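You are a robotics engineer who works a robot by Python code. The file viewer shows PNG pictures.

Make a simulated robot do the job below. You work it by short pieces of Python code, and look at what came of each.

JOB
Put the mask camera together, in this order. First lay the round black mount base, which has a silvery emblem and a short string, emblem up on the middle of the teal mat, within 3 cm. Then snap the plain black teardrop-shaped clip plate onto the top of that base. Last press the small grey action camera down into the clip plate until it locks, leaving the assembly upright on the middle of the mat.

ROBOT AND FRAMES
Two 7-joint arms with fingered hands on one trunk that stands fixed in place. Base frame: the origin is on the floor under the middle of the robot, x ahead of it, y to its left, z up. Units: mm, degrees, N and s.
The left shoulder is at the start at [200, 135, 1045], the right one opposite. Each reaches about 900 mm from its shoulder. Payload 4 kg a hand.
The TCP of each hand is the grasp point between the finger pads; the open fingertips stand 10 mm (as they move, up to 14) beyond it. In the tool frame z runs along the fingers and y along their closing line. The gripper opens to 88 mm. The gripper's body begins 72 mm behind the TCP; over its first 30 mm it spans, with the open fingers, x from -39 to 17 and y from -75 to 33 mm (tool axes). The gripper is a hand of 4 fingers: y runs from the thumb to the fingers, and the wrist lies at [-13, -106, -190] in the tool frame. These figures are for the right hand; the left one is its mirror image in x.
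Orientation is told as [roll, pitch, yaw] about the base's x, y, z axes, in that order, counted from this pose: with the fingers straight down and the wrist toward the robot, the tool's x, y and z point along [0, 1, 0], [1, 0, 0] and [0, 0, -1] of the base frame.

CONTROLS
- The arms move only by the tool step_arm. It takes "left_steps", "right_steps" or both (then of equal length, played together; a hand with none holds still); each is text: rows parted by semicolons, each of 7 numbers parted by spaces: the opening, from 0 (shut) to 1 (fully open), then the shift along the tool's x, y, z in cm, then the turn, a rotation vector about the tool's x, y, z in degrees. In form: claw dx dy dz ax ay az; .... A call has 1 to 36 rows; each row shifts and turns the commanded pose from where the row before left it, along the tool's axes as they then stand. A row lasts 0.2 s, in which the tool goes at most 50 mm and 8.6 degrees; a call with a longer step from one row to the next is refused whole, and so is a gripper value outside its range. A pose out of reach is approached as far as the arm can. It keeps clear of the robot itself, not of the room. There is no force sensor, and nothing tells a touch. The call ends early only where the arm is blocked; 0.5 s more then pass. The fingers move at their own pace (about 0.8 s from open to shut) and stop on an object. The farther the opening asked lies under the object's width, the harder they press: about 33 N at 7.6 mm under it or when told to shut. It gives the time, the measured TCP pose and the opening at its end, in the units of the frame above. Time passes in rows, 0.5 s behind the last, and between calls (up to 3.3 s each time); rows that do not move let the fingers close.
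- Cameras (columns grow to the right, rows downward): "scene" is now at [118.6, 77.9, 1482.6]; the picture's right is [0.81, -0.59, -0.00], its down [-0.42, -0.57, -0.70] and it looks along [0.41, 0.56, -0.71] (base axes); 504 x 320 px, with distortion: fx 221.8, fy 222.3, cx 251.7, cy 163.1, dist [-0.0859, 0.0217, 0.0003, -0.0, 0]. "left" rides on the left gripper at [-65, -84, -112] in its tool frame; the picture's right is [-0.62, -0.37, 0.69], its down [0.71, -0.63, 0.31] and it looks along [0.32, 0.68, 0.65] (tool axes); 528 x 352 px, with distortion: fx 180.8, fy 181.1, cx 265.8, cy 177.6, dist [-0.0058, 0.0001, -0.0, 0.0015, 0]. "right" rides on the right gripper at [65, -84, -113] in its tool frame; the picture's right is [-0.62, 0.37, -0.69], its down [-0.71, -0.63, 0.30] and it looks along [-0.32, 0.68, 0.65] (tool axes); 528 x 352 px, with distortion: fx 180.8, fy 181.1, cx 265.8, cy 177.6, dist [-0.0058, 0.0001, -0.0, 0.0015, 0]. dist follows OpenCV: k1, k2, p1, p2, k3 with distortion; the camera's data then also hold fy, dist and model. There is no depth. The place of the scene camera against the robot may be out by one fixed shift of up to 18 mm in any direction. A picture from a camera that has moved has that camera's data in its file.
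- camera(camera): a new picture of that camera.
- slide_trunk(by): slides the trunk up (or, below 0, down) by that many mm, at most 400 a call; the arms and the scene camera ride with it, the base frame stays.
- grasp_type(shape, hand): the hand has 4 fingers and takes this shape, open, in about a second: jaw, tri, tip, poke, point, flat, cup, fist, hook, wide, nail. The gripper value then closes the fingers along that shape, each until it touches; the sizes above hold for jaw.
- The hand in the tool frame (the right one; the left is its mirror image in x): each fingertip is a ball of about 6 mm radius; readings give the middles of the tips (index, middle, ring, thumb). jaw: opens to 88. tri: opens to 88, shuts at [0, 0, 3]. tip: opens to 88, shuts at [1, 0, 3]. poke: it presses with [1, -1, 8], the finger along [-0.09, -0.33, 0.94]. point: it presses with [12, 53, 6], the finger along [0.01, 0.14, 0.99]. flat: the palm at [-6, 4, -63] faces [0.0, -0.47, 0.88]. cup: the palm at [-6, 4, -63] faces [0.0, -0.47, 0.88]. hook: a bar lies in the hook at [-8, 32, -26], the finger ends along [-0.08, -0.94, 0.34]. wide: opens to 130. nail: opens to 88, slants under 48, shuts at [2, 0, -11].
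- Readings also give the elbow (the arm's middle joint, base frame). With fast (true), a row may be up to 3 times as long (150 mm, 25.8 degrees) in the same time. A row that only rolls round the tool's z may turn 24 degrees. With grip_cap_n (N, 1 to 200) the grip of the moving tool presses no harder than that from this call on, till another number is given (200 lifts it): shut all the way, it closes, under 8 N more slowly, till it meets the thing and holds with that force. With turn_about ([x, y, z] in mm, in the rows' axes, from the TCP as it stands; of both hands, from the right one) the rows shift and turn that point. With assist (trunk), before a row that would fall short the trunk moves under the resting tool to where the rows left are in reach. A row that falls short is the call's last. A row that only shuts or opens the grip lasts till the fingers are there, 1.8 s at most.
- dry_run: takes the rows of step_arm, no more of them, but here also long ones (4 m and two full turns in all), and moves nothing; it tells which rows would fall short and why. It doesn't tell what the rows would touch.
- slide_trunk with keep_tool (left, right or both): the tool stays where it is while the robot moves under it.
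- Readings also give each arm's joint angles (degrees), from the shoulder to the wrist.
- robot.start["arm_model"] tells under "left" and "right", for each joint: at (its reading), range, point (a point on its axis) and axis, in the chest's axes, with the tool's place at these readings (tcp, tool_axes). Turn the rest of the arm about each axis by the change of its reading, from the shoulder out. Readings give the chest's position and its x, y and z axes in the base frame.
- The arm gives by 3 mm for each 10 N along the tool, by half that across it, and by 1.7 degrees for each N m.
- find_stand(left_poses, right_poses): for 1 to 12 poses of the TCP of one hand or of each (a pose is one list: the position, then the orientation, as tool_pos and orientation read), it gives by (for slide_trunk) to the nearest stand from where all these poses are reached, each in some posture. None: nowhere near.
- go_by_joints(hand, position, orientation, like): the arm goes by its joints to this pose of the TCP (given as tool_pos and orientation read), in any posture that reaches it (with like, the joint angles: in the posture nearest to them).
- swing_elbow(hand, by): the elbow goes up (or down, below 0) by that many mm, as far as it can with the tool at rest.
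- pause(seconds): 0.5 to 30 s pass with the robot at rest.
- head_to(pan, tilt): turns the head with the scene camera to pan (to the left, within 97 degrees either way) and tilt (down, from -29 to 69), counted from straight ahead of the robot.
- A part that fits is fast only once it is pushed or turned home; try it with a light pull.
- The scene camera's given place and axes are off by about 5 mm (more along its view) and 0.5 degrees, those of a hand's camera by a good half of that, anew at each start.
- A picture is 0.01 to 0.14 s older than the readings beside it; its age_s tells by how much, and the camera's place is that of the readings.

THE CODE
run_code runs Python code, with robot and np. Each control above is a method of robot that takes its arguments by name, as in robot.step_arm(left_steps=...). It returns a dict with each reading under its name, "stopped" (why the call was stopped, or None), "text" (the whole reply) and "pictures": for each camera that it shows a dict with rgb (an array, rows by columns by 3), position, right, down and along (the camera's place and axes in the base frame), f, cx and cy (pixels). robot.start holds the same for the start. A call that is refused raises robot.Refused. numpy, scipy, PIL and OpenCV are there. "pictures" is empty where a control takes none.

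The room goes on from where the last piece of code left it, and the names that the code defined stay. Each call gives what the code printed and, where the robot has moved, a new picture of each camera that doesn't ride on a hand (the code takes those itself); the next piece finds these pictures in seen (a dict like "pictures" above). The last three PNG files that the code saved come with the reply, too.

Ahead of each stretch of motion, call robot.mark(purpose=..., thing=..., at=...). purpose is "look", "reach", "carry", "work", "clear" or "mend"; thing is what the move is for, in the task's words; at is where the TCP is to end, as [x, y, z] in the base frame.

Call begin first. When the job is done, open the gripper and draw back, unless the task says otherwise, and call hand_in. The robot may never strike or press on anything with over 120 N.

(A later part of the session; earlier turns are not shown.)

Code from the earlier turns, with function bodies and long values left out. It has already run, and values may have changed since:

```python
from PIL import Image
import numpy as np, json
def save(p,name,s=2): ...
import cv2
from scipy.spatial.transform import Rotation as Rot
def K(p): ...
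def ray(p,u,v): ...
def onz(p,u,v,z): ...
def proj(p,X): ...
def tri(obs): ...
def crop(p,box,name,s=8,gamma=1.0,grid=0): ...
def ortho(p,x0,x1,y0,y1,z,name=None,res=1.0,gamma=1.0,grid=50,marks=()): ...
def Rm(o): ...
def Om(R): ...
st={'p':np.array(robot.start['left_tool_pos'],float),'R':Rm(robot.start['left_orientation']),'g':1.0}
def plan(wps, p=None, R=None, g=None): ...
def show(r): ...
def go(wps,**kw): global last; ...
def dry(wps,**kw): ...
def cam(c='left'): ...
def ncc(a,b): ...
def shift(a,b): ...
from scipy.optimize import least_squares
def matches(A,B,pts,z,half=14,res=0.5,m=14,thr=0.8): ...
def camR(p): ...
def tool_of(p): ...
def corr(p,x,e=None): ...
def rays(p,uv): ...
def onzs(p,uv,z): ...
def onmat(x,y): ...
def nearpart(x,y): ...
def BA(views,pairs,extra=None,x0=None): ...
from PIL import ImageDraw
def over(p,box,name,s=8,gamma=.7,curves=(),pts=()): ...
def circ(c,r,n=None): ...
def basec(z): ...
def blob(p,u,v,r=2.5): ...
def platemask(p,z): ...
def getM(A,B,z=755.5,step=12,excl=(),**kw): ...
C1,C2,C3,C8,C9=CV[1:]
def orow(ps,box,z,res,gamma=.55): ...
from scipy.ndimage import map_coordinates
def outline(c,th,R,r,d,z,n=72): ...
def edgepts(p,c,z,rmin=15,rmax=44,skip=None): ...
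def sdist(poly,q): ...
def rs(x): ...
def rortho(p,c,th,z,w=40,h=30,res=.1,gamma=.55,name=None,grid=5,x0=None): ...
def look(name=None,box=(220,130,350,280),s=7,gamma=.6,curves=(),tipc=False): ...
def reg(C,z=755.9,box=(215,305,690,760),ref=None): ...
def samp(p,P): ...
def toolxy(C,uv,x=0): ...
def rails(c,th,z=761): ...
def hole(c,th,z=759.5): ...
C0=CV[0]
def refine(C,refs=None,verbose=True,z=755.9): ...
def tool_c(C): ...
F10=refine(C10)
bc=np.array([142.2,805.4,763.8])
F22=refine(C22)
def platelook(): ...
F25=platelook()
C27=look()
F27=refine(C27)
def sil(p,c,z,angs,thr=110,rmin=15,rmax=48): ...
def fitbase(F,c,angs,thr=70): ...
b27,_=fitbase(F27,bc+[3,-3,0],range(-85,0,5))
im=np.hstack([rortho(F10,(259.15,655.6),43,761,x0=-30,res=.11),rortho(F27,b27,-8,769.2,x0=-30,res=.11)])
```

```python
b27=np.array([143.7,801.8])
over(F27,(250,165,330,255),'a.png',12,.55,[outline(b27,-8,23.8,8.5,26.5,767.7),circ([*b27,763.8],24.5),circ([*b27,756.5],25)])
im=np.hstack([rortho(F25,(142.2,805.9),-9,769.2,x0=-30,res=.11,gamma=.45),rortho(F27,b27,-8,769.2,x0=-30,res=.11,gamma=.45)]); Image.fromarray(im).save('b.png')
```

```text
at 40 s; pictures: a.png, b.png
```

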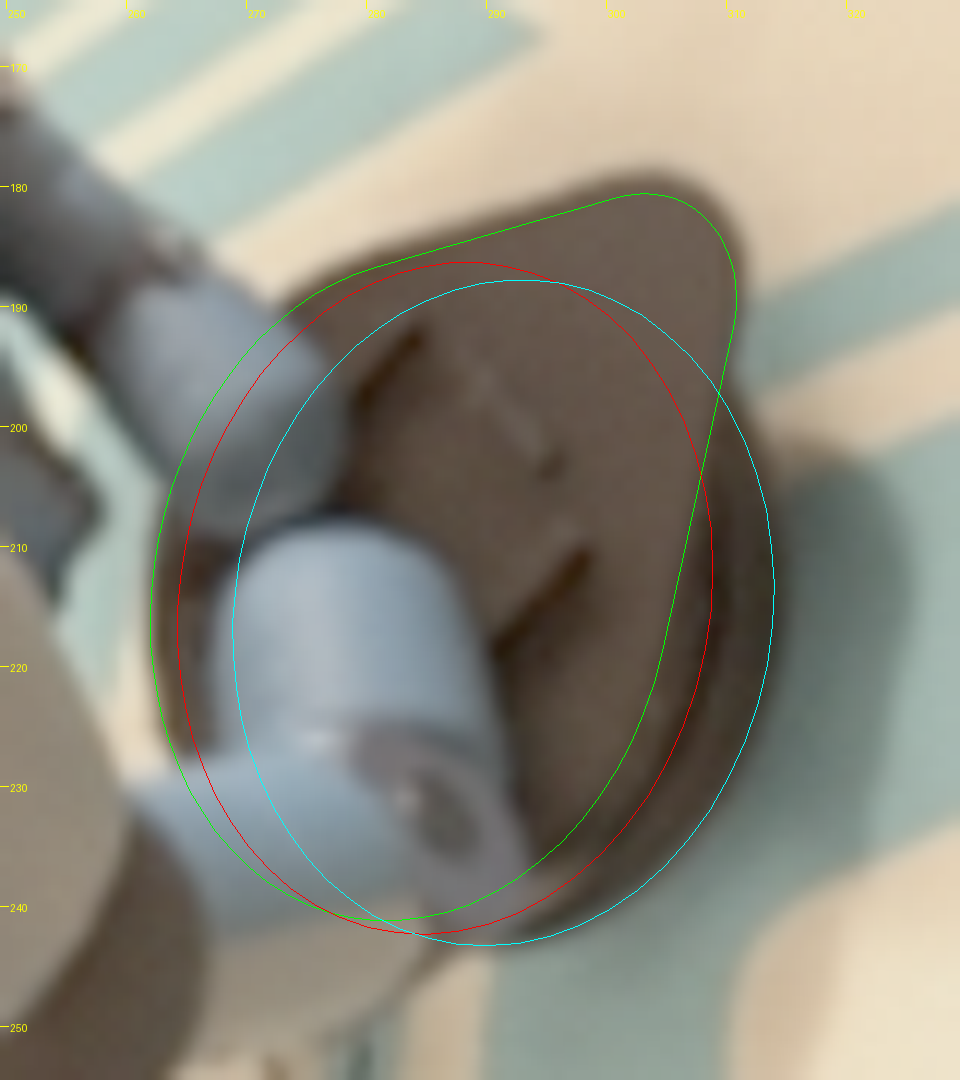

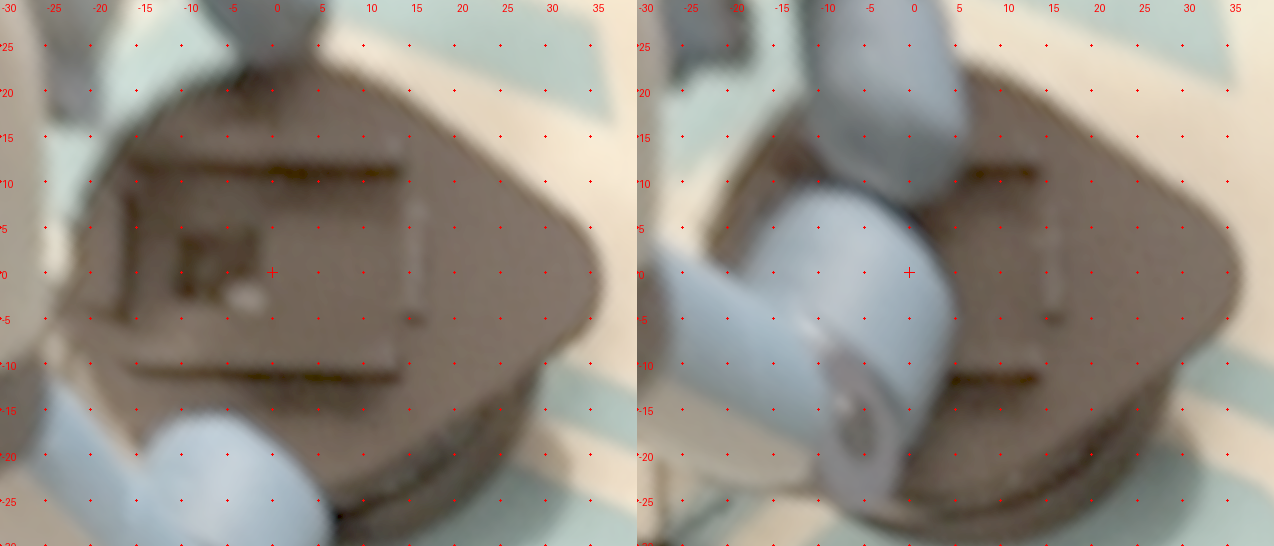

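```python
robot.mark(purpose='work',thing='black teardrop-shaped clip plate',at=[142,802,773])
r=go([([143.0,801.2,776],None,0,1),([143.0,801.0,761.5],None,0,5)])
C28=look(); F28=refine(C28); t,R=tool_c(F28); print(np.round(t,2),np.round(t-st['p'],2))
over(F28,(235,160,330,265),'a.png',10,.55,[outline(b27,-8,23.8,8.5,26.5,767.7),circ([*b27,763.8],24.5),circ([*b27,756.5],25)])
```

```text
t 41.8 stop None pos [139.7, 803.1, 773.2] ori [0.1, 1.3, 79.4] w 0.0 | cmd [143.  801.  761.5] [ 0.  2. 79.] g 0.00
  tips [[-3.7, 1.2, -12.5], [6.8, -2.7, -47.5], [21.8, -5.7, -53.5], [-2.6, -5.7, -12.9]] joints [85.4, 65.1, -24.0, 75.8, 85.8, 27.1, -85.2] elbow [212.4, 474.3, 1167.0] chest [199.9, 1.3, 1046.4]
tool [140.55 803.44 773.35] [-6.000e-02  1.340e+00  7.932e+01] err [-2.45  2.44 11.85]
refine n 176 corr [-0.57  0.77  0.29  0.05 -0.01 -0.01] med err 0.28
[140.03 804.31 773.7 ] [-2.97  3.31 12.2 ]
at 42 s; pictures: scene, a.png
```

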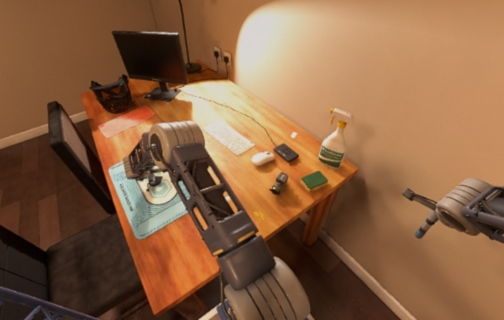

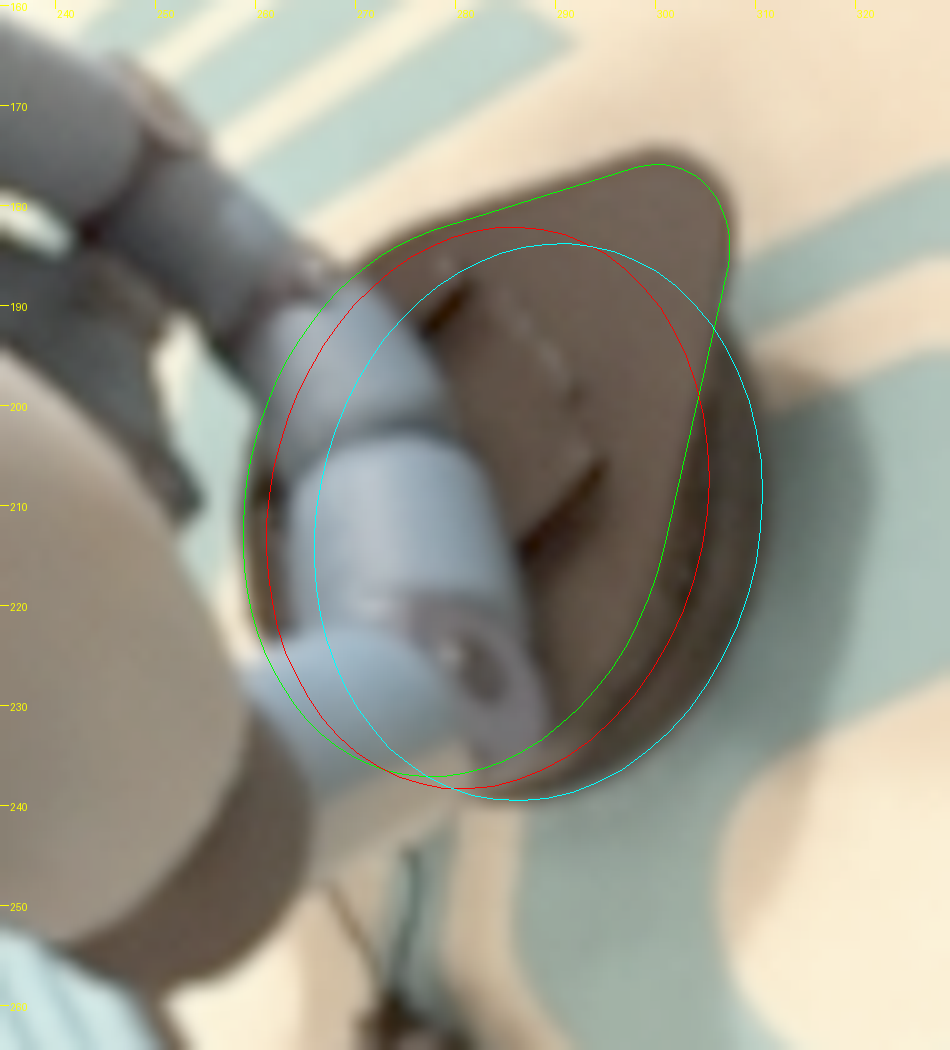

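```python
robot.mark(purpose='clear',thing='black teardrop-shaped clip plate',at=[150,796,812])
r=go([([143,801,782],None,0,2),([151,796,812],[0,0,76],1.0,3,.5)],grip_cap_n=30)
r=robot.grasp_type(shape='jaw',hand='left'); last=r; show(r)
C29=look(); F29=refine(C29); t,R=tool_c(F29); print(np.round(t,2),np.round(t-st['p'],2))
u,v=proj(F29,[*b27,766])[0]
over(F29,(int(u)-45,int(v)-45,int(u)+45,int(v)+45),'a.png',10,.55,[outline(b27,-8,23.8,8.5,26.5,767.7),circ([*b27,763.8],24.5),circ([*b27,756.5],25)])
im=np.hstack([rortho(C9,(259.15,655.6),43,761,x0=-30,res=.11),rortho(F29,b27,-8,769.2,x0=-30,res=.11,gamma=.45)]); Image.fromarray(im).save('b.png')
```

```text
t 43.3 stop None pos [148.9, 795.8, 813.1] ori [-0.1, -0.2, 76.0] w 67.9 | cmd [151. 796. 812.] [ 0.  0. 76.] g 1.00
  tips [[0.3, 45.6, 0.8], [7.2, -3.0, -38.8], [21.0, -5.8, -45.7], [-0.1, -40.0, 0.0]] joints [85.2, 59.3, -23.3, 80.2, 84.7, 28.9, -88.5] elbow [213.7, 464.6, 1200.8] chest [201.0, 0.2, 1044.5]
t 44.2 stop None pos [148.7, 795.7, 812.9] ori [0.0, -0.1, 76.1] w 79.3 | cmd [151. 796. 812.] [ 0.  0. 76.] g 1.00
  tips [[-4.1, 46.9, 2.0], [8.9, 44.1, 4.0], [23.2, 44.6, 1.5], [-0.3, -49.7, 1.7]] joints [85.1, 59.3, -23.4, 80.2, 84.6, 28.9, -88.3] elbow [213.7, 464.6, 1200.8] chest [201.0, 0.2, 1044.5]
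tool [148.59 796.42 812.11] [-1.500e-01  6.000e-02  7.598e+01] err [-2.41  0.42  0.11]
refine n 126 corr [ 0.23  0.26  0.14  0.02 -0.01  0.01] med err 0.25
[148.82 796.71 812.28] [-2.18  0.71  0.28]
at 44 s; pictures: scene, a.png, b.png
```

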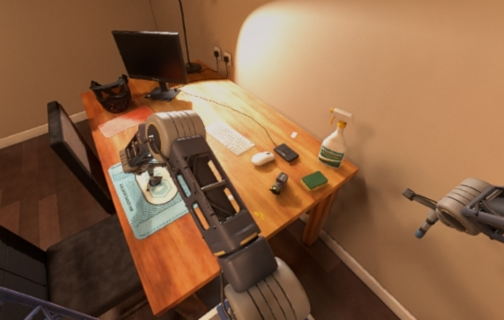

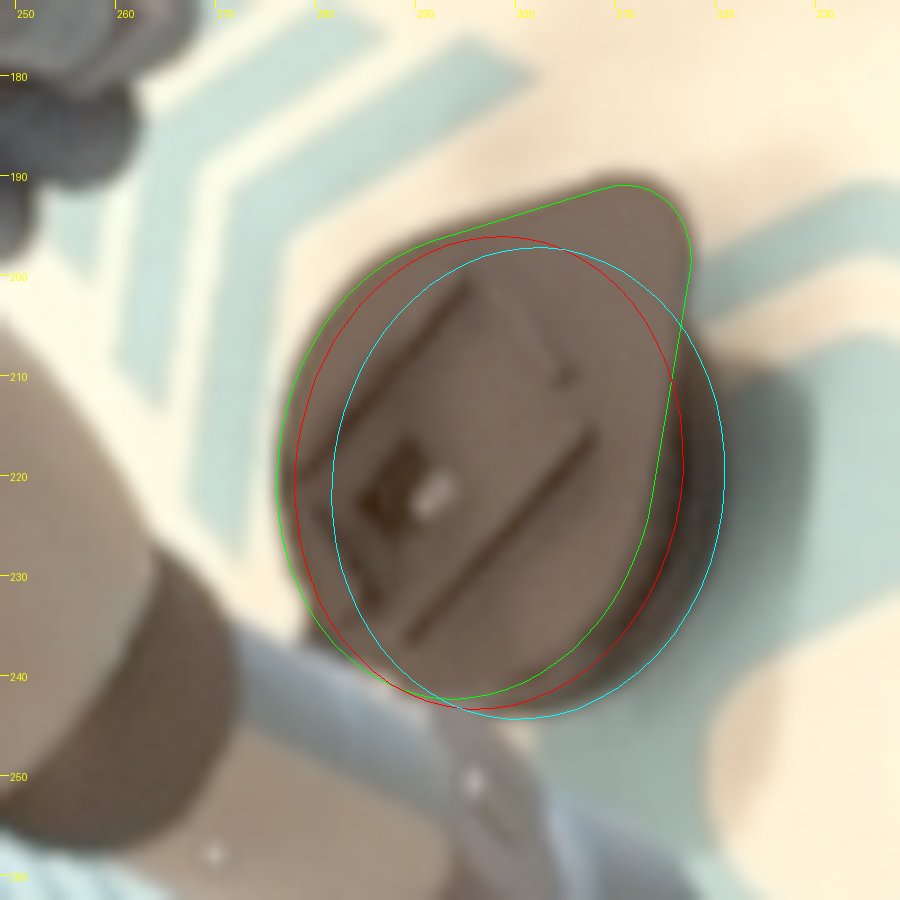

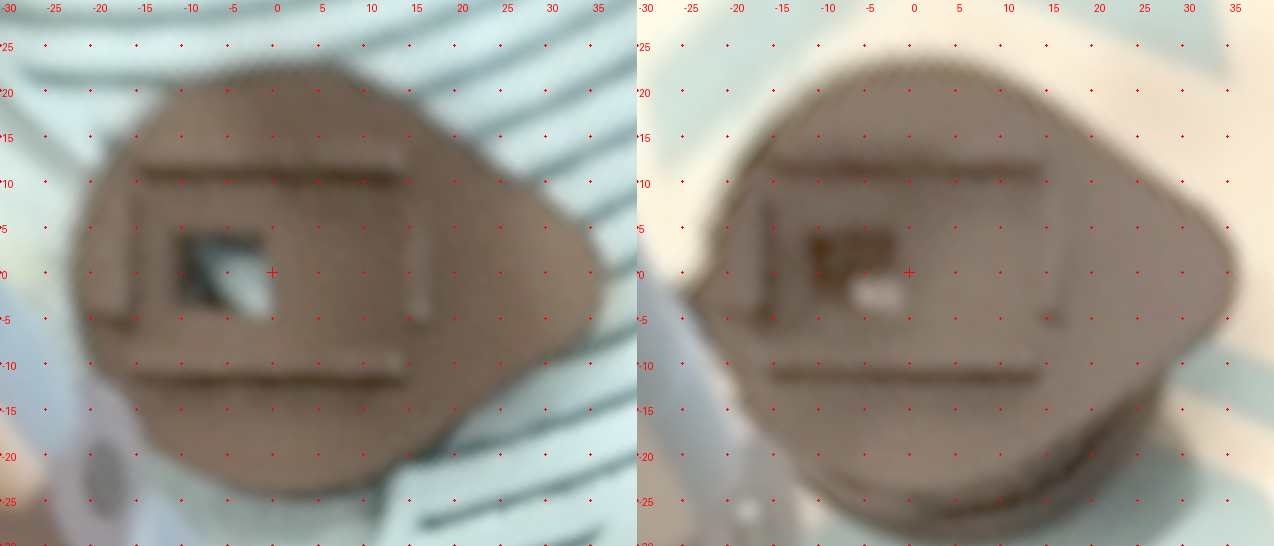

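```python
sock=np.array([143.1,802.3,767.7]); sock_h=-8.0
wp=[([420,560,865],[0,0,-30],1.0,15,.3)]
dry(wp+[([540,465,865],[0,0,-72],1.0,1),([540,465,790],None,1.0,1)])
robot.mark(purpose='reach',thing='small grey action camera',at=[540,465,800])
r=go(wp)
C30=look(); save(C30,'b.png')
u,v=proj(C30,[540,465,785])[0]
crop(C30,(int(u)-40,int(v)-40,int(u)+40,int(v)+40),'a.png',12,.7)
```

```text
every row is in reach
left fingertips at the last pose, as now bent (base frame): [[549.0, 418.0, 787.0], [563.0, 420.0, 787.0], [576.0, 424.0, 789.0], [523.0, 512.0, 789.0]]
t 49.6 stop None pos [418.5, 560.3, 863.1] ori [0.1, -0.1, -29.9] w 82.1 | cmd [420. 560. 865.] [  0.   0. -30.] g 1.00
  tips [[-4.7, 47.4, 3.3], [8.6, 49.4, 3.1], [23.1, 50.3, 1.3], [-0.3, -49.7, 1.7]] joints [67.8, 44.3, -10.1, 97.2, 49.8, 62.5, -139.0] elbow [297.8, 395.7, 1276.2] chest [201.5, 0.5, 1044.0]
tool [418.31 561.05 862.81] [ -0.05  -0.07 -29.97] err [-1.69  1.05 -2.19]
at 50 s; pictures: scene, b.png, a.png
```

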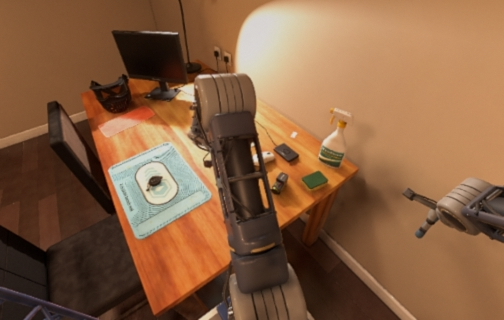

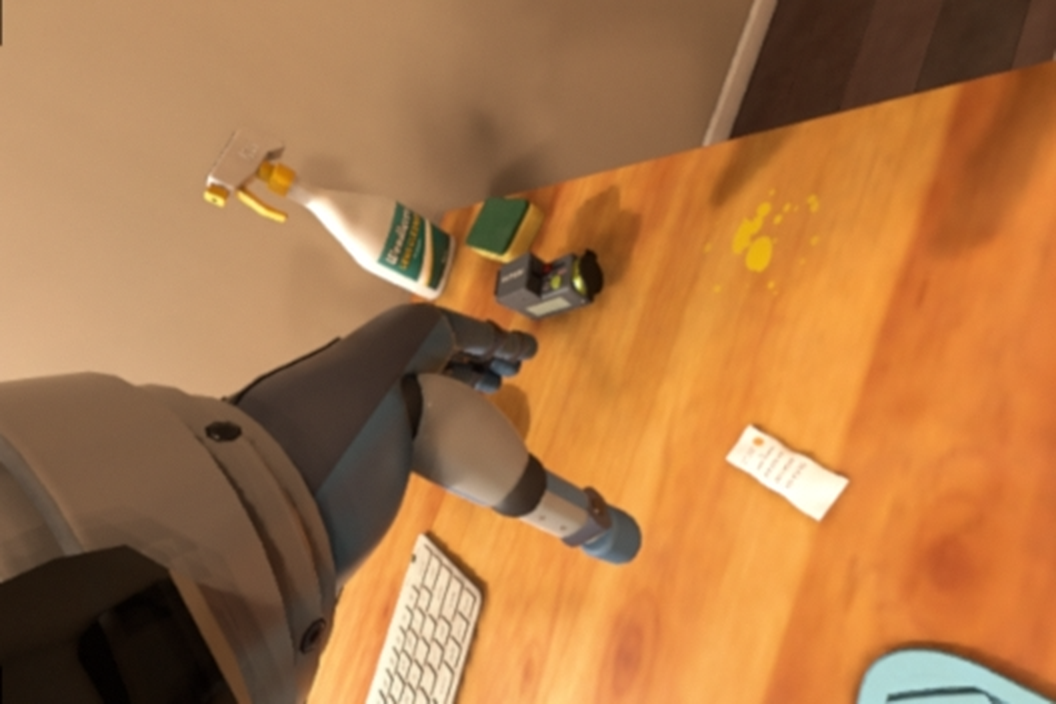

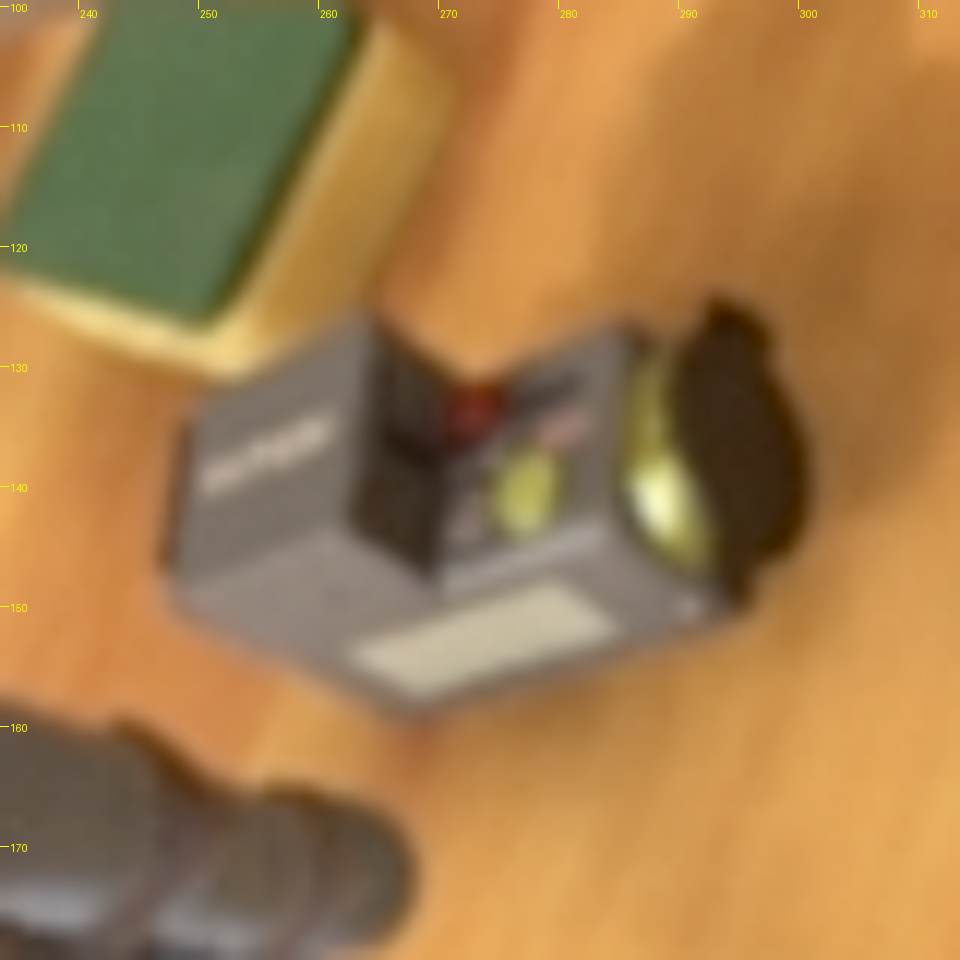

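```python
for nm,a,b in [('lab rear',(250.5,139.8),(298.7,140.6)),('lab front',(260.7,135.4),(307,142.7)),('red',(273,134),(315.2,143.7)),('yellow',(277.3,140.5),(315.8,151.3)),('tw rr',(249.5,134),(300.8,134.5)),('tw fr',(264.5,125.5),(311.5,137.8)),('tw fl',(262.3,143),(306,149.5)),('tw rl',(248,148),(295.3,146.5)),('deck fr',(285.5,126.5),(325.5,143)),('deck rl',(269.8,148),(309.5,152.7))]:
    P,e=tri([(C30,*a),(C0,*b)]); print(nm,np.round(P,1),e)
for uv in [(267.5,159),(295.5,150)]: print(np.round(onz(C30,*uv,754),1))
```

```text
lab rear [580.5 475.5 805.7] [array([-0.9,  0.2]), array([0.6, 0. ])]
lab front [555.8 465.9 804.9] [array([-0.4,  0.1]), array([0.3, 0. ])]
red [547.9 455.1 788.4] [array([-0.7,  0.1]), array([0.5, 0.1])]
yellow [529.1 467.  789.9] [array([-0.6,  0.1]), array([0.4, 0.1])]
tw rr [595.  462.1 801.9] [array([-0.2,  0. ]), array([0.1, 0. ])]
tw fr [551.  450.3 808.9] [array([-0.7,  0.1]), array([0.5, 0.1])]
tw fl [543.6 479.1 804.8] [array([-0.2,  0.1]), array([0.2, 0. ])]
tw rl [573.9 491.7 808. ] [array([-0.6,  0.2]), array([0.5, 0. ])]
deck fr [530.4 438.6 783.1] [array([-0.6,  0.1]), array([0.4, 0.1])]
deck rl [543.3 480.  787.2] [array([-0.5,  0.1]), array([0.3, 0.1])]
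[578.1 490.4 754. ]
[516.8 466.7 754. ]
at 50 s; pictures: none, as the robot has not moved
```

```python
def upright(C,P,name,half=55,res=.11,gamma=.7,curves=(),pts=()):
    # virtual pinhole view aimed at P with z up
    P=np.array(P,float); a=P-C['position']; D=np.linalg.norm(a); a/=D
    rt=np.cross(a,[0,0,1]); rt/=np.linalg.norm(rt); dn=np.cross(a,rt)
    n=int(2*half/res); g=(np.arange(n)-n/2+.5)*res; A,B=np.meshgrid(g,g)
    Q=P+A.reshape(-1,1)*rt+B.reshape(-1,1)*dn
    Xc=Q-C['position']; al=Xc@C['along']; xn=(Xc@C['right'])/al; yn=(Xc@C['down'])/al
    k1,k2,p1,p2,k3=C['dist']; r2=xn*xn+yn*yn; gg=1+k1*r2+k2*r2*r2
    u=C['f']*(xn*gg+2*p1*xn*yn+p2*(r2+2*xn*xn))+C['cx']; v=C['fy']*(yn*gg+p1*(r2+2*yn*yn)+2*p2*xn*yn)+C['cy']
    im=cv2.remap(C['rgb'],u.reshape(A.shape).astype(np.float32),v.reshape(A.shape).astype(np.float32),cv2.INTER_CUBIC)
    V=dict(position=C['position'],right=rt,down=dn,along=a,f=D/res,fy=D/res,cx=n/2-.5,cy=n/2-.5,dist=np.zeros(5),rgb=im)
    im=Image.fromarray(((im/255.)**gamma*255).astype(np.uint8)); d=ImageDraw.Draw(im)
    cols=['lime','red','cyan','magenta','yellow','white']
    for k,c in enumerate(curves): d.line([tuple(q) for q in proj(V,c)],fill=cols[k%6])
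    for q in pts:
        w=proj(V,q)[0]; d.ellipse([w[0]-2,w[1]-2,w[0]+2,w[1]+2],fill='red')
    if name: im.save(name)
    V['im']=np.array(im)
    return V
r=go([([505,500,856],[0,0,-56],1.0,4,.4)])
C31=look(); save(C31,'b.png')
V31=upright(C31,[550,466,780],'a.png')
V30=upright(C30,[550,466,780],'c.png')
```

```text
t 50.8 stop None pos [503.3, 497.6, 855.5] ori [0.0, 0.1, -55.8] w 82.2 | cmd [505. 500. 856.] [  0.   0. -56.] g 1.00
  tips [[-4.7, 47.4, 3.3], [8.6, 49.4, 3.1], [23.1, 50.3, 1.3], [-0.3, -49.7, 1.7]] joints [57.8, 46.5, -4.7, 93.1, 39.8, 65.9, -142.4] elbow [351.3, 379.4, 1265.5] chest [201.6, 0.5, 1044.0]
tool [502.57 496.84 855.92] [ -0.1    0.15 -55.86] err [-2.43 -3.16 -0.08]
at 51 s; pictures: scene, b.png, a.png, c.png
```

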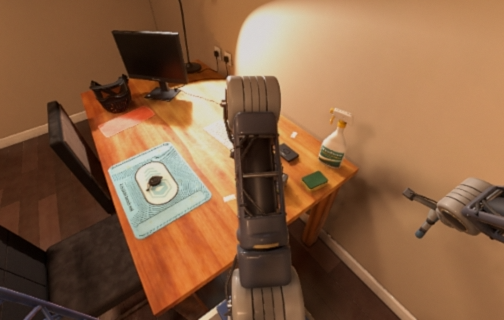

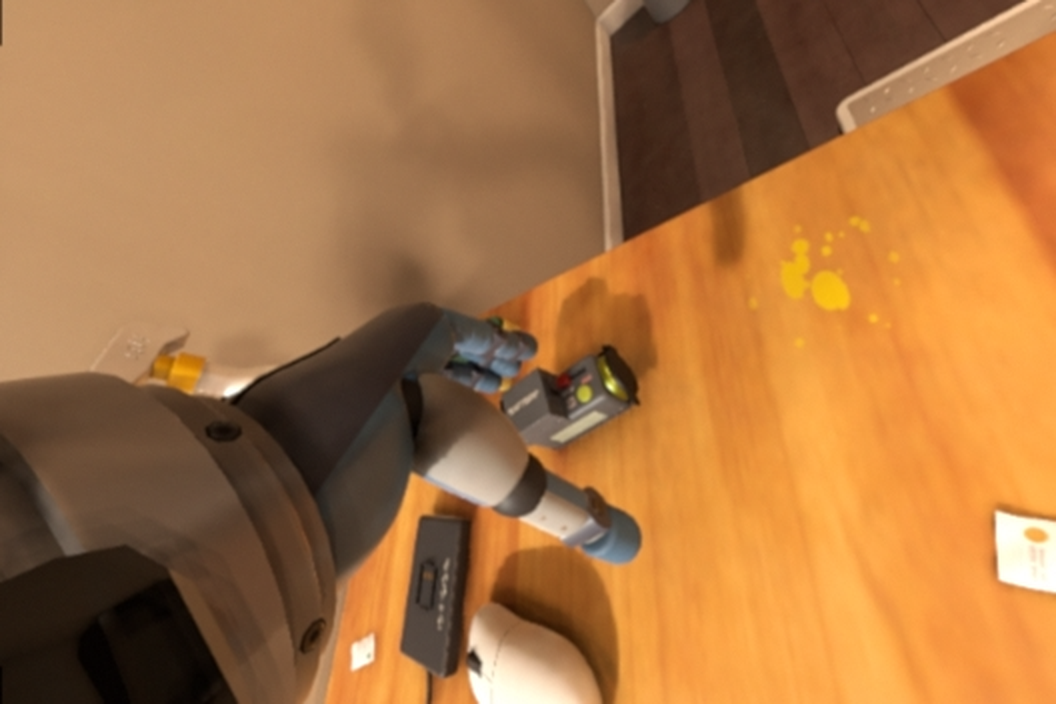

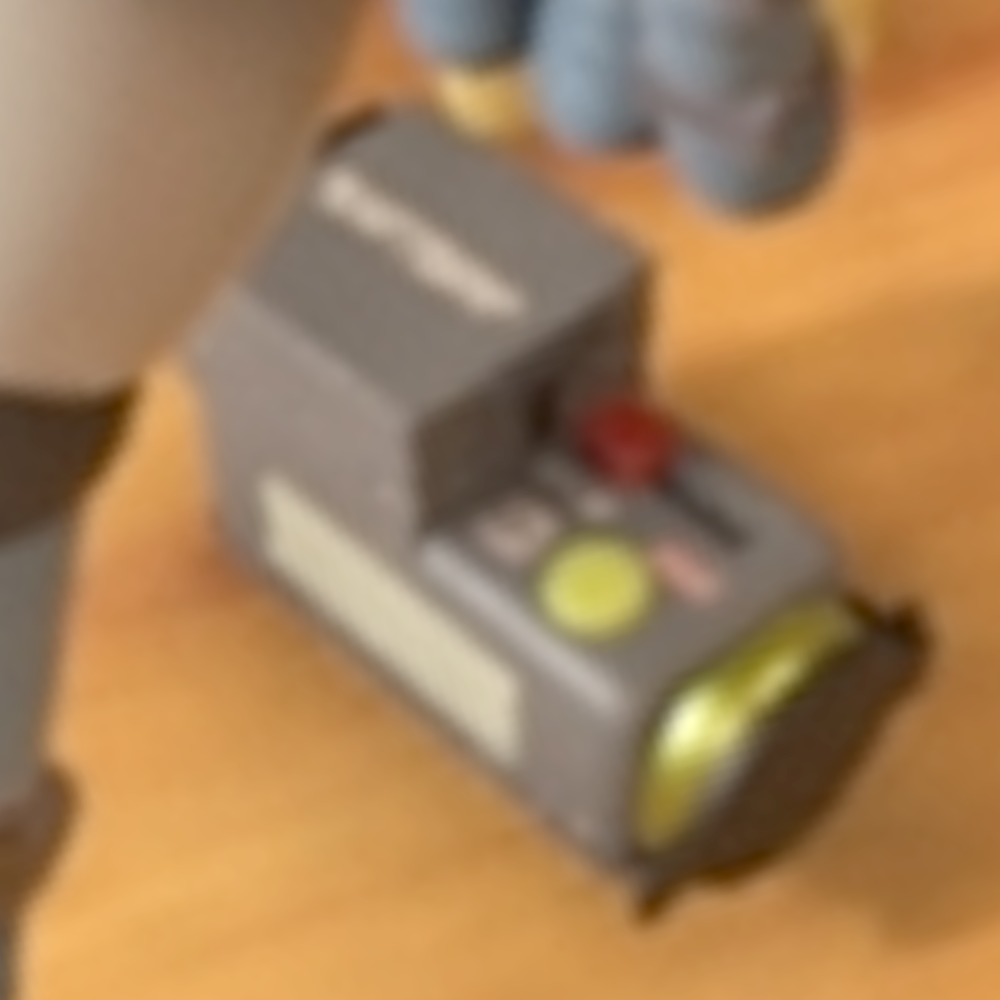

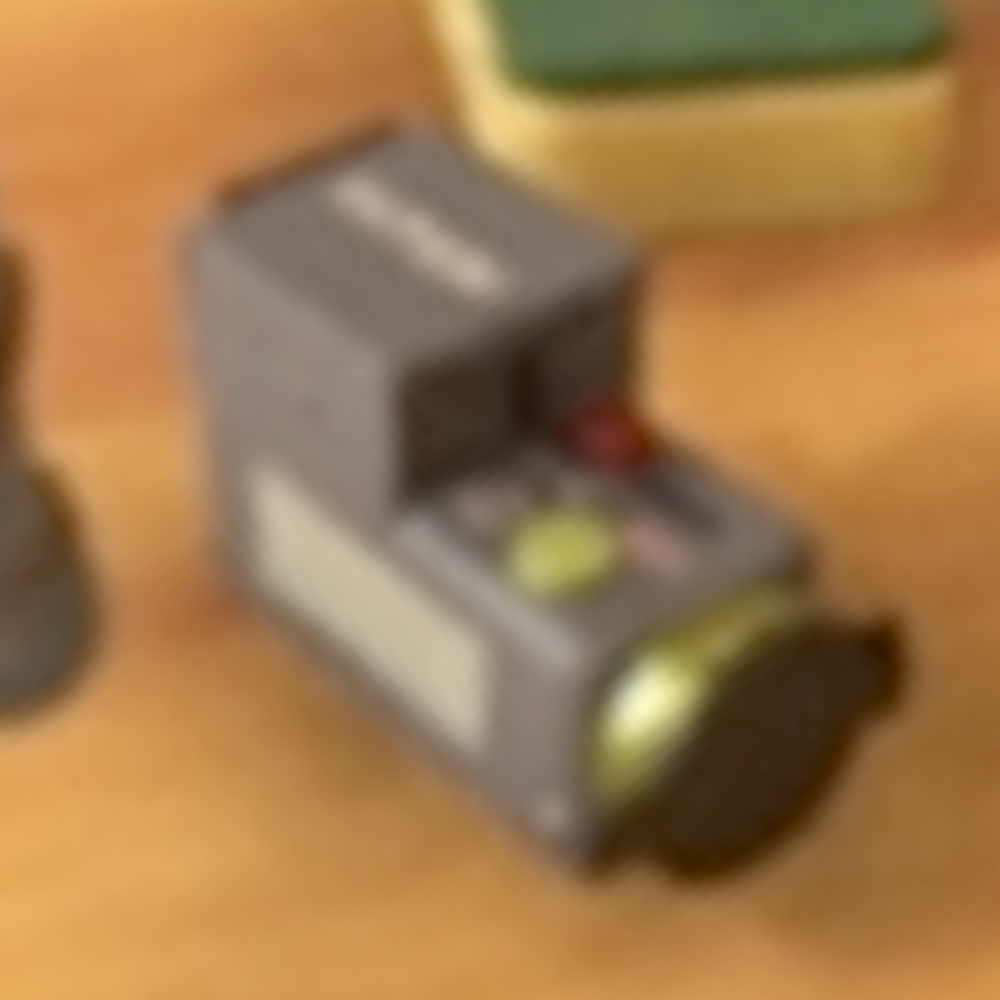

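```python
feat={'tw fl':[(V30,393,368),(V31,413,418),(C0,306,149.5)],'tw fr':[(V30,642,250),(V31,652,256),(C0,311.5,137.8)],
'lab front':[(V30,495,283),(V31,515,303),(C0,307,142.7)],'lab rear':[(V30,338,188),(V31,325,185),(C0,298.7,140.6)],
'yellow':[(V30,562,548),(V31,597,588),(C0,315.8,151.3)],'red':[(V30,610,438),(V31,630,440),(C0,315.2,143.7)],
'pink':[(V30,656,548),(V31,688,572),(C0,319.3,148)],
'st tr':[(V30,252,466),(V31,260,475)],'st tf':[(V30,488,657),(V31,522,682)],'st bf':[(V30,486,755),(V31,519,772)],'st br':[(V30,252,560),(V31,268,560)],
'bot fl':[(V30,590,880),(V31,630,880)],'bot rl':[(V30,225,585),(V31,230,540)],'tw rl':[(V30,200,232),(V31,232,280)],'tw rr':[(V30,400,125),(V31,400,105)]}
for k,o in feat.items():
    P,e=tri(o); print(k,np.round(P,1),e)
```

```text
tw fl [542.9 479.2 805.5] [array([ 6.1, -2.5]), array([-7.6, -0.1]), array([0.1, 0.1])]
tw fr [549.1 450.4 811. ] [array([ 1.4, -9.5]), array([-8. ,  1.7]), array([0.5, 0.1])]
lab front [550.7 465.6 809.1] [array([  6.5, -10.3]), array([-14.1,  -0.6]), array([0.5, 0.2])]
lab rear [578.6 475.4 806.6] [array([ -0.9, -10.6]), array([-11.4,  -5.2]), array([0.8, 0.2])]
yellow [525.9 467.1 792.8] [array([ 3.8, -9.9]), array([-10.4,  -3.4]), array([0.6, 0.3])]
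red [543.8 455.1 791.8] [array([  4.3, -12.2]), array([-12.9,  -4.3]), array([0.7, 0.4])]
pink [526.9 456.4 789.6] [array([  3.7, -11.6]), array([-11.4,  -7. ]), array([0.7, 0.5])]
st tr [562.6 490.  781.5] [array([ 6.1, -1.1]), array([-6.1,  1.6])]
st tf [527.7 474.  777.8] [array([ 7.3, -2.1]), array([-7.2,  2.6])]
st bf [523.7 475.8 767.9] [array([ 5.2, -1.4]), array([-5. ,  1.7])]
st br [559.4 491.2 771. ] [array([ 7.5, -1.4]), array([-7.3,  2. ])]
bot fl [512.6 467.8 757.6] [array([ 7.1, -2.2]), array([-6.8,  2.5])]
bot rl [581.6 490.  750. ] [array([ 6.3, -1.1]), array([-6.1,  1.5])]
tw rl [556.  493.7 817.3] [array([21.3, -5.3]), array([-22. ,   7.3])]
tw rr [582.3 465.3 810. ] [array([13.2, -5. ]), array([-13.3,   6. ])]
at 51 s; pictures: none, as the robot has not moved
```

```python
r=go([([553,470,842],[0,0,-67],1.0,3,.5)])
C32=look(); save(C32,'b.png')
V32=upright(C32,[550,466,780],'a.png')
```

```text
t 51.8 stop None pos [551.8, 469.6, 842.4] ori [0.2, 0.3, -66.8] w 82.2 | cmd [553. 470. 842.] [  0.   0. -67.] g 1.00
  tips [[-4.7, 47.4, 3.3], [8.6, 49.4, 3.1], [23.1, 50.3, 1.3], [-0.3, -49.7, 1.7]] joints [51.5, 50.1, -3.2, 88.3, 36.7, 67.5, -143.1] elbow [384.0, 371.6, 1249.9] chest [201.7, 0.5, 1044.3]
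tool [550.29 468.35 842.86] [  0.12   0.37 -66.89] err [-2.71 -1.65  0.86]
at 52 s; pictures: scene, b.png, a.png
```

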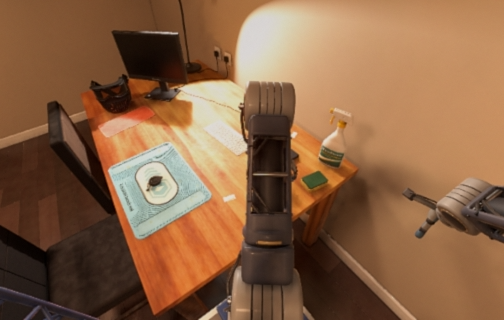

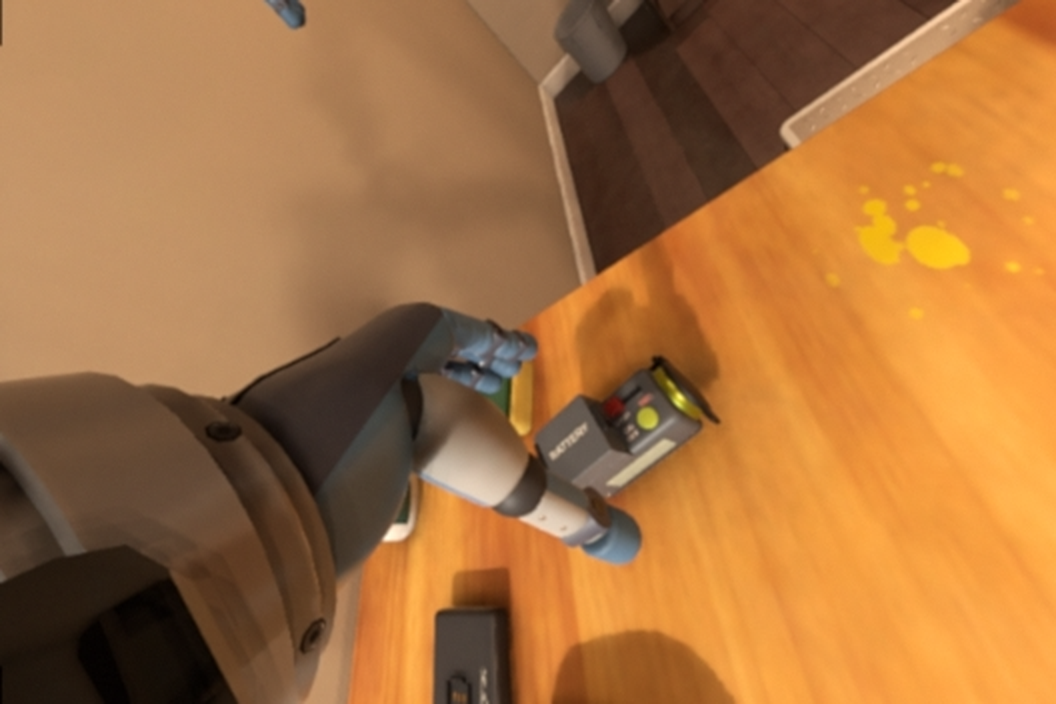

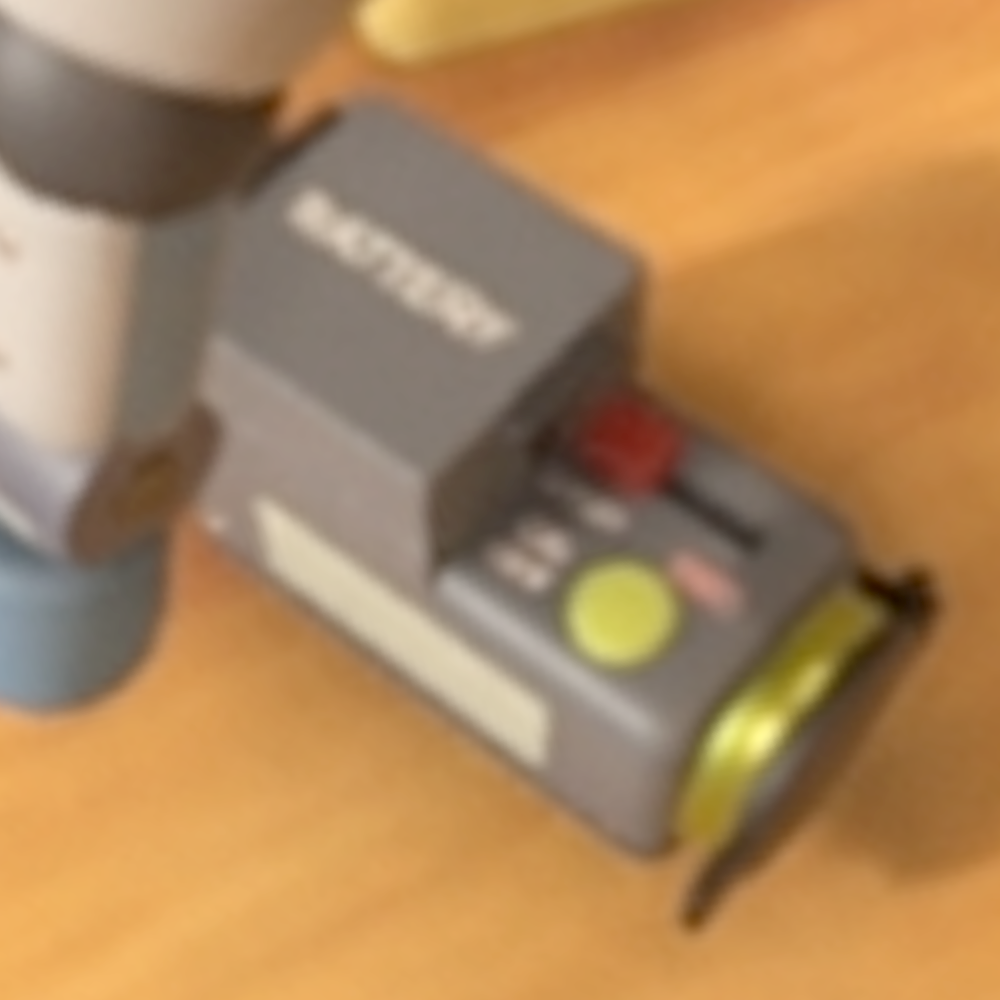

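```python
def mkpose(C,e):
    q=dict(C); Rn=Rot.from_rotvec(np.radians(e[3:])).as_matrix()@camR(C); q.update(position=C['position']+e[:3],right=Rn[:,0],down=Rn[:,1],along=Rn[:,2]); return q
def v2c(V,C,u,v): return proj(C,C['position']+100*ray(V,u,v))[0]
VV={30:(V30,C30),31:(V31,C31),32:(V32,C32)}
obs={'tw fl':{30:(393,368),31:(413,418),32:(432,475),0:(306,149.5)},'tw fr':{30:(642,250),31:(652,256),32:(642,262),0:(311.5,137.8)},
'lab':{30:(416,235),31:(420,244),32:(402,270),0:(302.85,141.65)},
'yellow':{30:(562,548),31:(597,588),32:(622,613),0:(315.8,151.3)},'red':{30:(610,438),31:(630,440),32:(630,445),0:(315.2,143.7)},
'pink':{30:(656,548),31:(688,572),32:(705,582),0:(319.3,148)},
'st tr':{30:(252,466),31:(260,475),32:(252,500)},'st tf':{30:(488,657),31:(522,682),32:(552,712)},'st bf':{30:(486,755),31:(519,772),32:(548,772)},'st br':{30:(252,560),31:(268,560),32:(270,560)}}
O={k:{i:(np.array(uv,float) if i==0 else v2c(*VV[i],*uv)) for i,uv in o.items()} for k,o in obs.items()}
CS={0:C0,30:C30,31:C31,32:C32}; ids=[0,30,31,32]
tp=[(x,y) for x in range(300,520,10) for y in range(350,620,10)]
TM={(a,b):matches(CS[a],CS[b],tp,753,m=12,thr=.9) for a,b in [(0,30),(30,31),(31,32),(30,32)]}
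print({k:len(v) for k,v in TM.items()})
keys=list(O); P0=np.array([tri([(CS[i],*uv) for i,uv in O[k].items()])[0] for k in keys])
def res(x):
    V={i:mkpose(CS[i],x[6*j:6*j+6]) for j,i in enumerate(ids)}; out=[]
    for j in range(4): out+=[x[6*j:6*j+3]/1.0,x[6*j+3:6*j+6]/.1]
    zt=x[24]; out.append([(zt-752.5)/1.5]); P=x[25:].reshape(-1,3)
    for (a,b),M in TM.items():
        if not M: continue
        e=(proj(V[b],onzs(V[a],[m[0] for m in M],zt))-np.array([m[1] for m in M]))/.3
        out.append((e/np.sqrt(1+(e**2).sum(1,keepdims=True)/3)*min(1,np.sqrt(25/len(M)))).ravel())
    for k,p in zip(keys,P):
        for i,uv in O[k].items(): out.append((proj(V[i],p)[0]-uv)/.35)
    return np.concatenate(out)
s=least_squares(res,np.r_[np.zeros(24),752.5,P0.ravel()]); print(s.cost,np.round(s.x[:24].reshape(4,6),2),s.x[24])
FF={i:mkpose(CS[i],s.x[6*j:6*j+6]) for j,i in enumerate(ids)}; PF=dict(zip(keys,s.x[25:].reshape(-1,3)))
for k in keys: print(k,np.round(PF[k],1))
F32=FF[32]; print(np.round(tool_c(F32)[0],2))
```

```text
{(0, 30): 174, (30, 31): 96, (31, 32): 51, (30, 32): 41}
52.05454472195625 [[-0.5  -0.36 -0.96 -0.03  0.07 -0.03]
 [-0.08 -0.63  0.82 -0.02  0.    0.  ]
 [-0.12  0.57  0.38  0.05 -0.06  0.  ]
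 [ 0.7   0.41 -0.19 -0.07  0.04  0.  ]] 752.4097808971667
tw fl [541.6 479.1 806.7]
tw fr [551.  449.4 809.5]
lab [563.4 470.1 808.3]
yellow [526.3 466.5 792. ]
red [542.9 455.  792. ]
pink [526.3 456.3 789.4]
st tr [562.9 490.  781.9]
st tf [525.2 475.  781.2]
st bf [524.6 475.4 767.4]
st br [563.1 489.8 768.1]
[550.92 468.62 842.67]
at 52 s; pictures: none, as the robot has not moved
```

```python
def T(c,th):
    a=np.radians(th); M=np.array([[np.cos(a),np.sin(a),0],[-np.sin(a),np.cos(a),0],[0,0,1]]); c=np.array([c[0],c[1],0.])
    return lambda P: np.array(P,float)@M+c
def boxl(x0,x1,y0,y1,z0,z1):
    return [(x0,y0,z0),(x1,y0,z0),(x1,y1,z0),(x0,y1,z0),(x0,y0,z0),(x0,y0,z1),(x1,y0,z1),(x1,y0,z0),(x1,y0,z1),(x1,y1,z1),(x1,y1,z0),(x1,y1,z1),(x0,y1,z1),(x0,y1,z0),(x0,y1,z1),(x0,y0,z1)]
th=21.4; c=np.array([549.6,467.6]); a=np.radians(th); M=np.array([[np.cos(a),np.sin(a)],[-np.sin(a),np.cos(a)]])
for k in keys: print(k,np.round(M@(PF[k][:2]-c),1),round(PF[k][2],1))
f=T(c,th)
cv=[f(boxl(-34,34,-16,16,757,789)),f(boxl(-4,34,-16,16,789,808))]
ims=[upright(FF[i],[550,466,780],None,res=.16,curves=cv)['im'] for i in (30,31,32,0)]
Image.fromarray(np.vstack([np.hstack(ims[:2]),np.hstack(ims[2:])])).save('a.png')
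def facev(C,f,y,x0,x1,z0,z1,res=.1,gamma=.7):
    xs=np.arange(x0,x1,res);zs=np.arange(z1,z0,-res);A,B=np.meshgrid(xs,zs)
    P=f(np.c_[A.ravel(),np.full(A.size,y),B.ravel()])
    Xc=P-C['position']; al=Xc@C['along']; xn=(Xc@C['right'])/al; yn=(Xc@C['down'])/al
    k1,k2,p1,p2,k3=C['dist']; r2=xn*xn+yn*yn; gg=1+k1*r2+k2*r2*r2
    u=C['f']*(xn*gg+2*p1*xn*yn+p2*(r2+2*xn*xn))+C['cx']; v=C['fy']*(yn*gg+p1*(r2+2*yn*yn)+2*p2*xn*yn)+C['cy']
    im=cv2.remap(C['rgb'],u.reshape(A.shape).astype(np.float32),v.reshape(A.shape).astype(np.float32),cv2.INTER_CUBIC)
    im=Image.fromarray(((im/255.)**gamma*255).astype(np.uint8)); d=ImageDraw.Draw(im)
    for x in range(int(np.ceil(x0/5))*5,int(x1),5):
        d.text(((x-x0)/res+2,2),str(x),fill='red')
        for z in range(int(np.ceil(z0/5))*5,int(z1),5):
            Xp,Yp=(x-x0)/res,(z1-z)/res; d.line([(Xp-1,Yp),(Xp+1,Yp)],fill='red'); d.line([(Xp,Yp-1),(Xp,Yp+1)],fill='red')
    for z in range(int(np.ceil(z0/5))*5,int(z1),5): d.text((2,(z1-z)/res-4),str(z),fill='red')
    return np.array(im)
Image.fromarray(np.vstack([facev(FF[i],f,16,-50,50,740,815,res=.16) for i in (31,32)])).save('b.png')
Image.fromarray(np.vstack([rortho(F32,c,th,808,w=50,h=30,res=.12),rortho(F32,c,th,789,w=50,h=30,res=.12)])).save('c.png')
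```

```text
tw fl [-3.2 13.6] 806.7
tw fr [ -5.3 -17.5] 809.5
lab [13.7 -2.7] 808.3
yellow [-22.1   7.5] 792.0
red [-10.8  -9.3] 792.0
pink [-25.8  -2.1] 789.4
st tr [20.6 16. ] 781.9
st tf [-20.   15.8] 781.2
st bf [-20.4  16.4] 767.4
st br [20.7 15.8] 768.1
at 52 s; pictures: a.png, b.png, c.png
```

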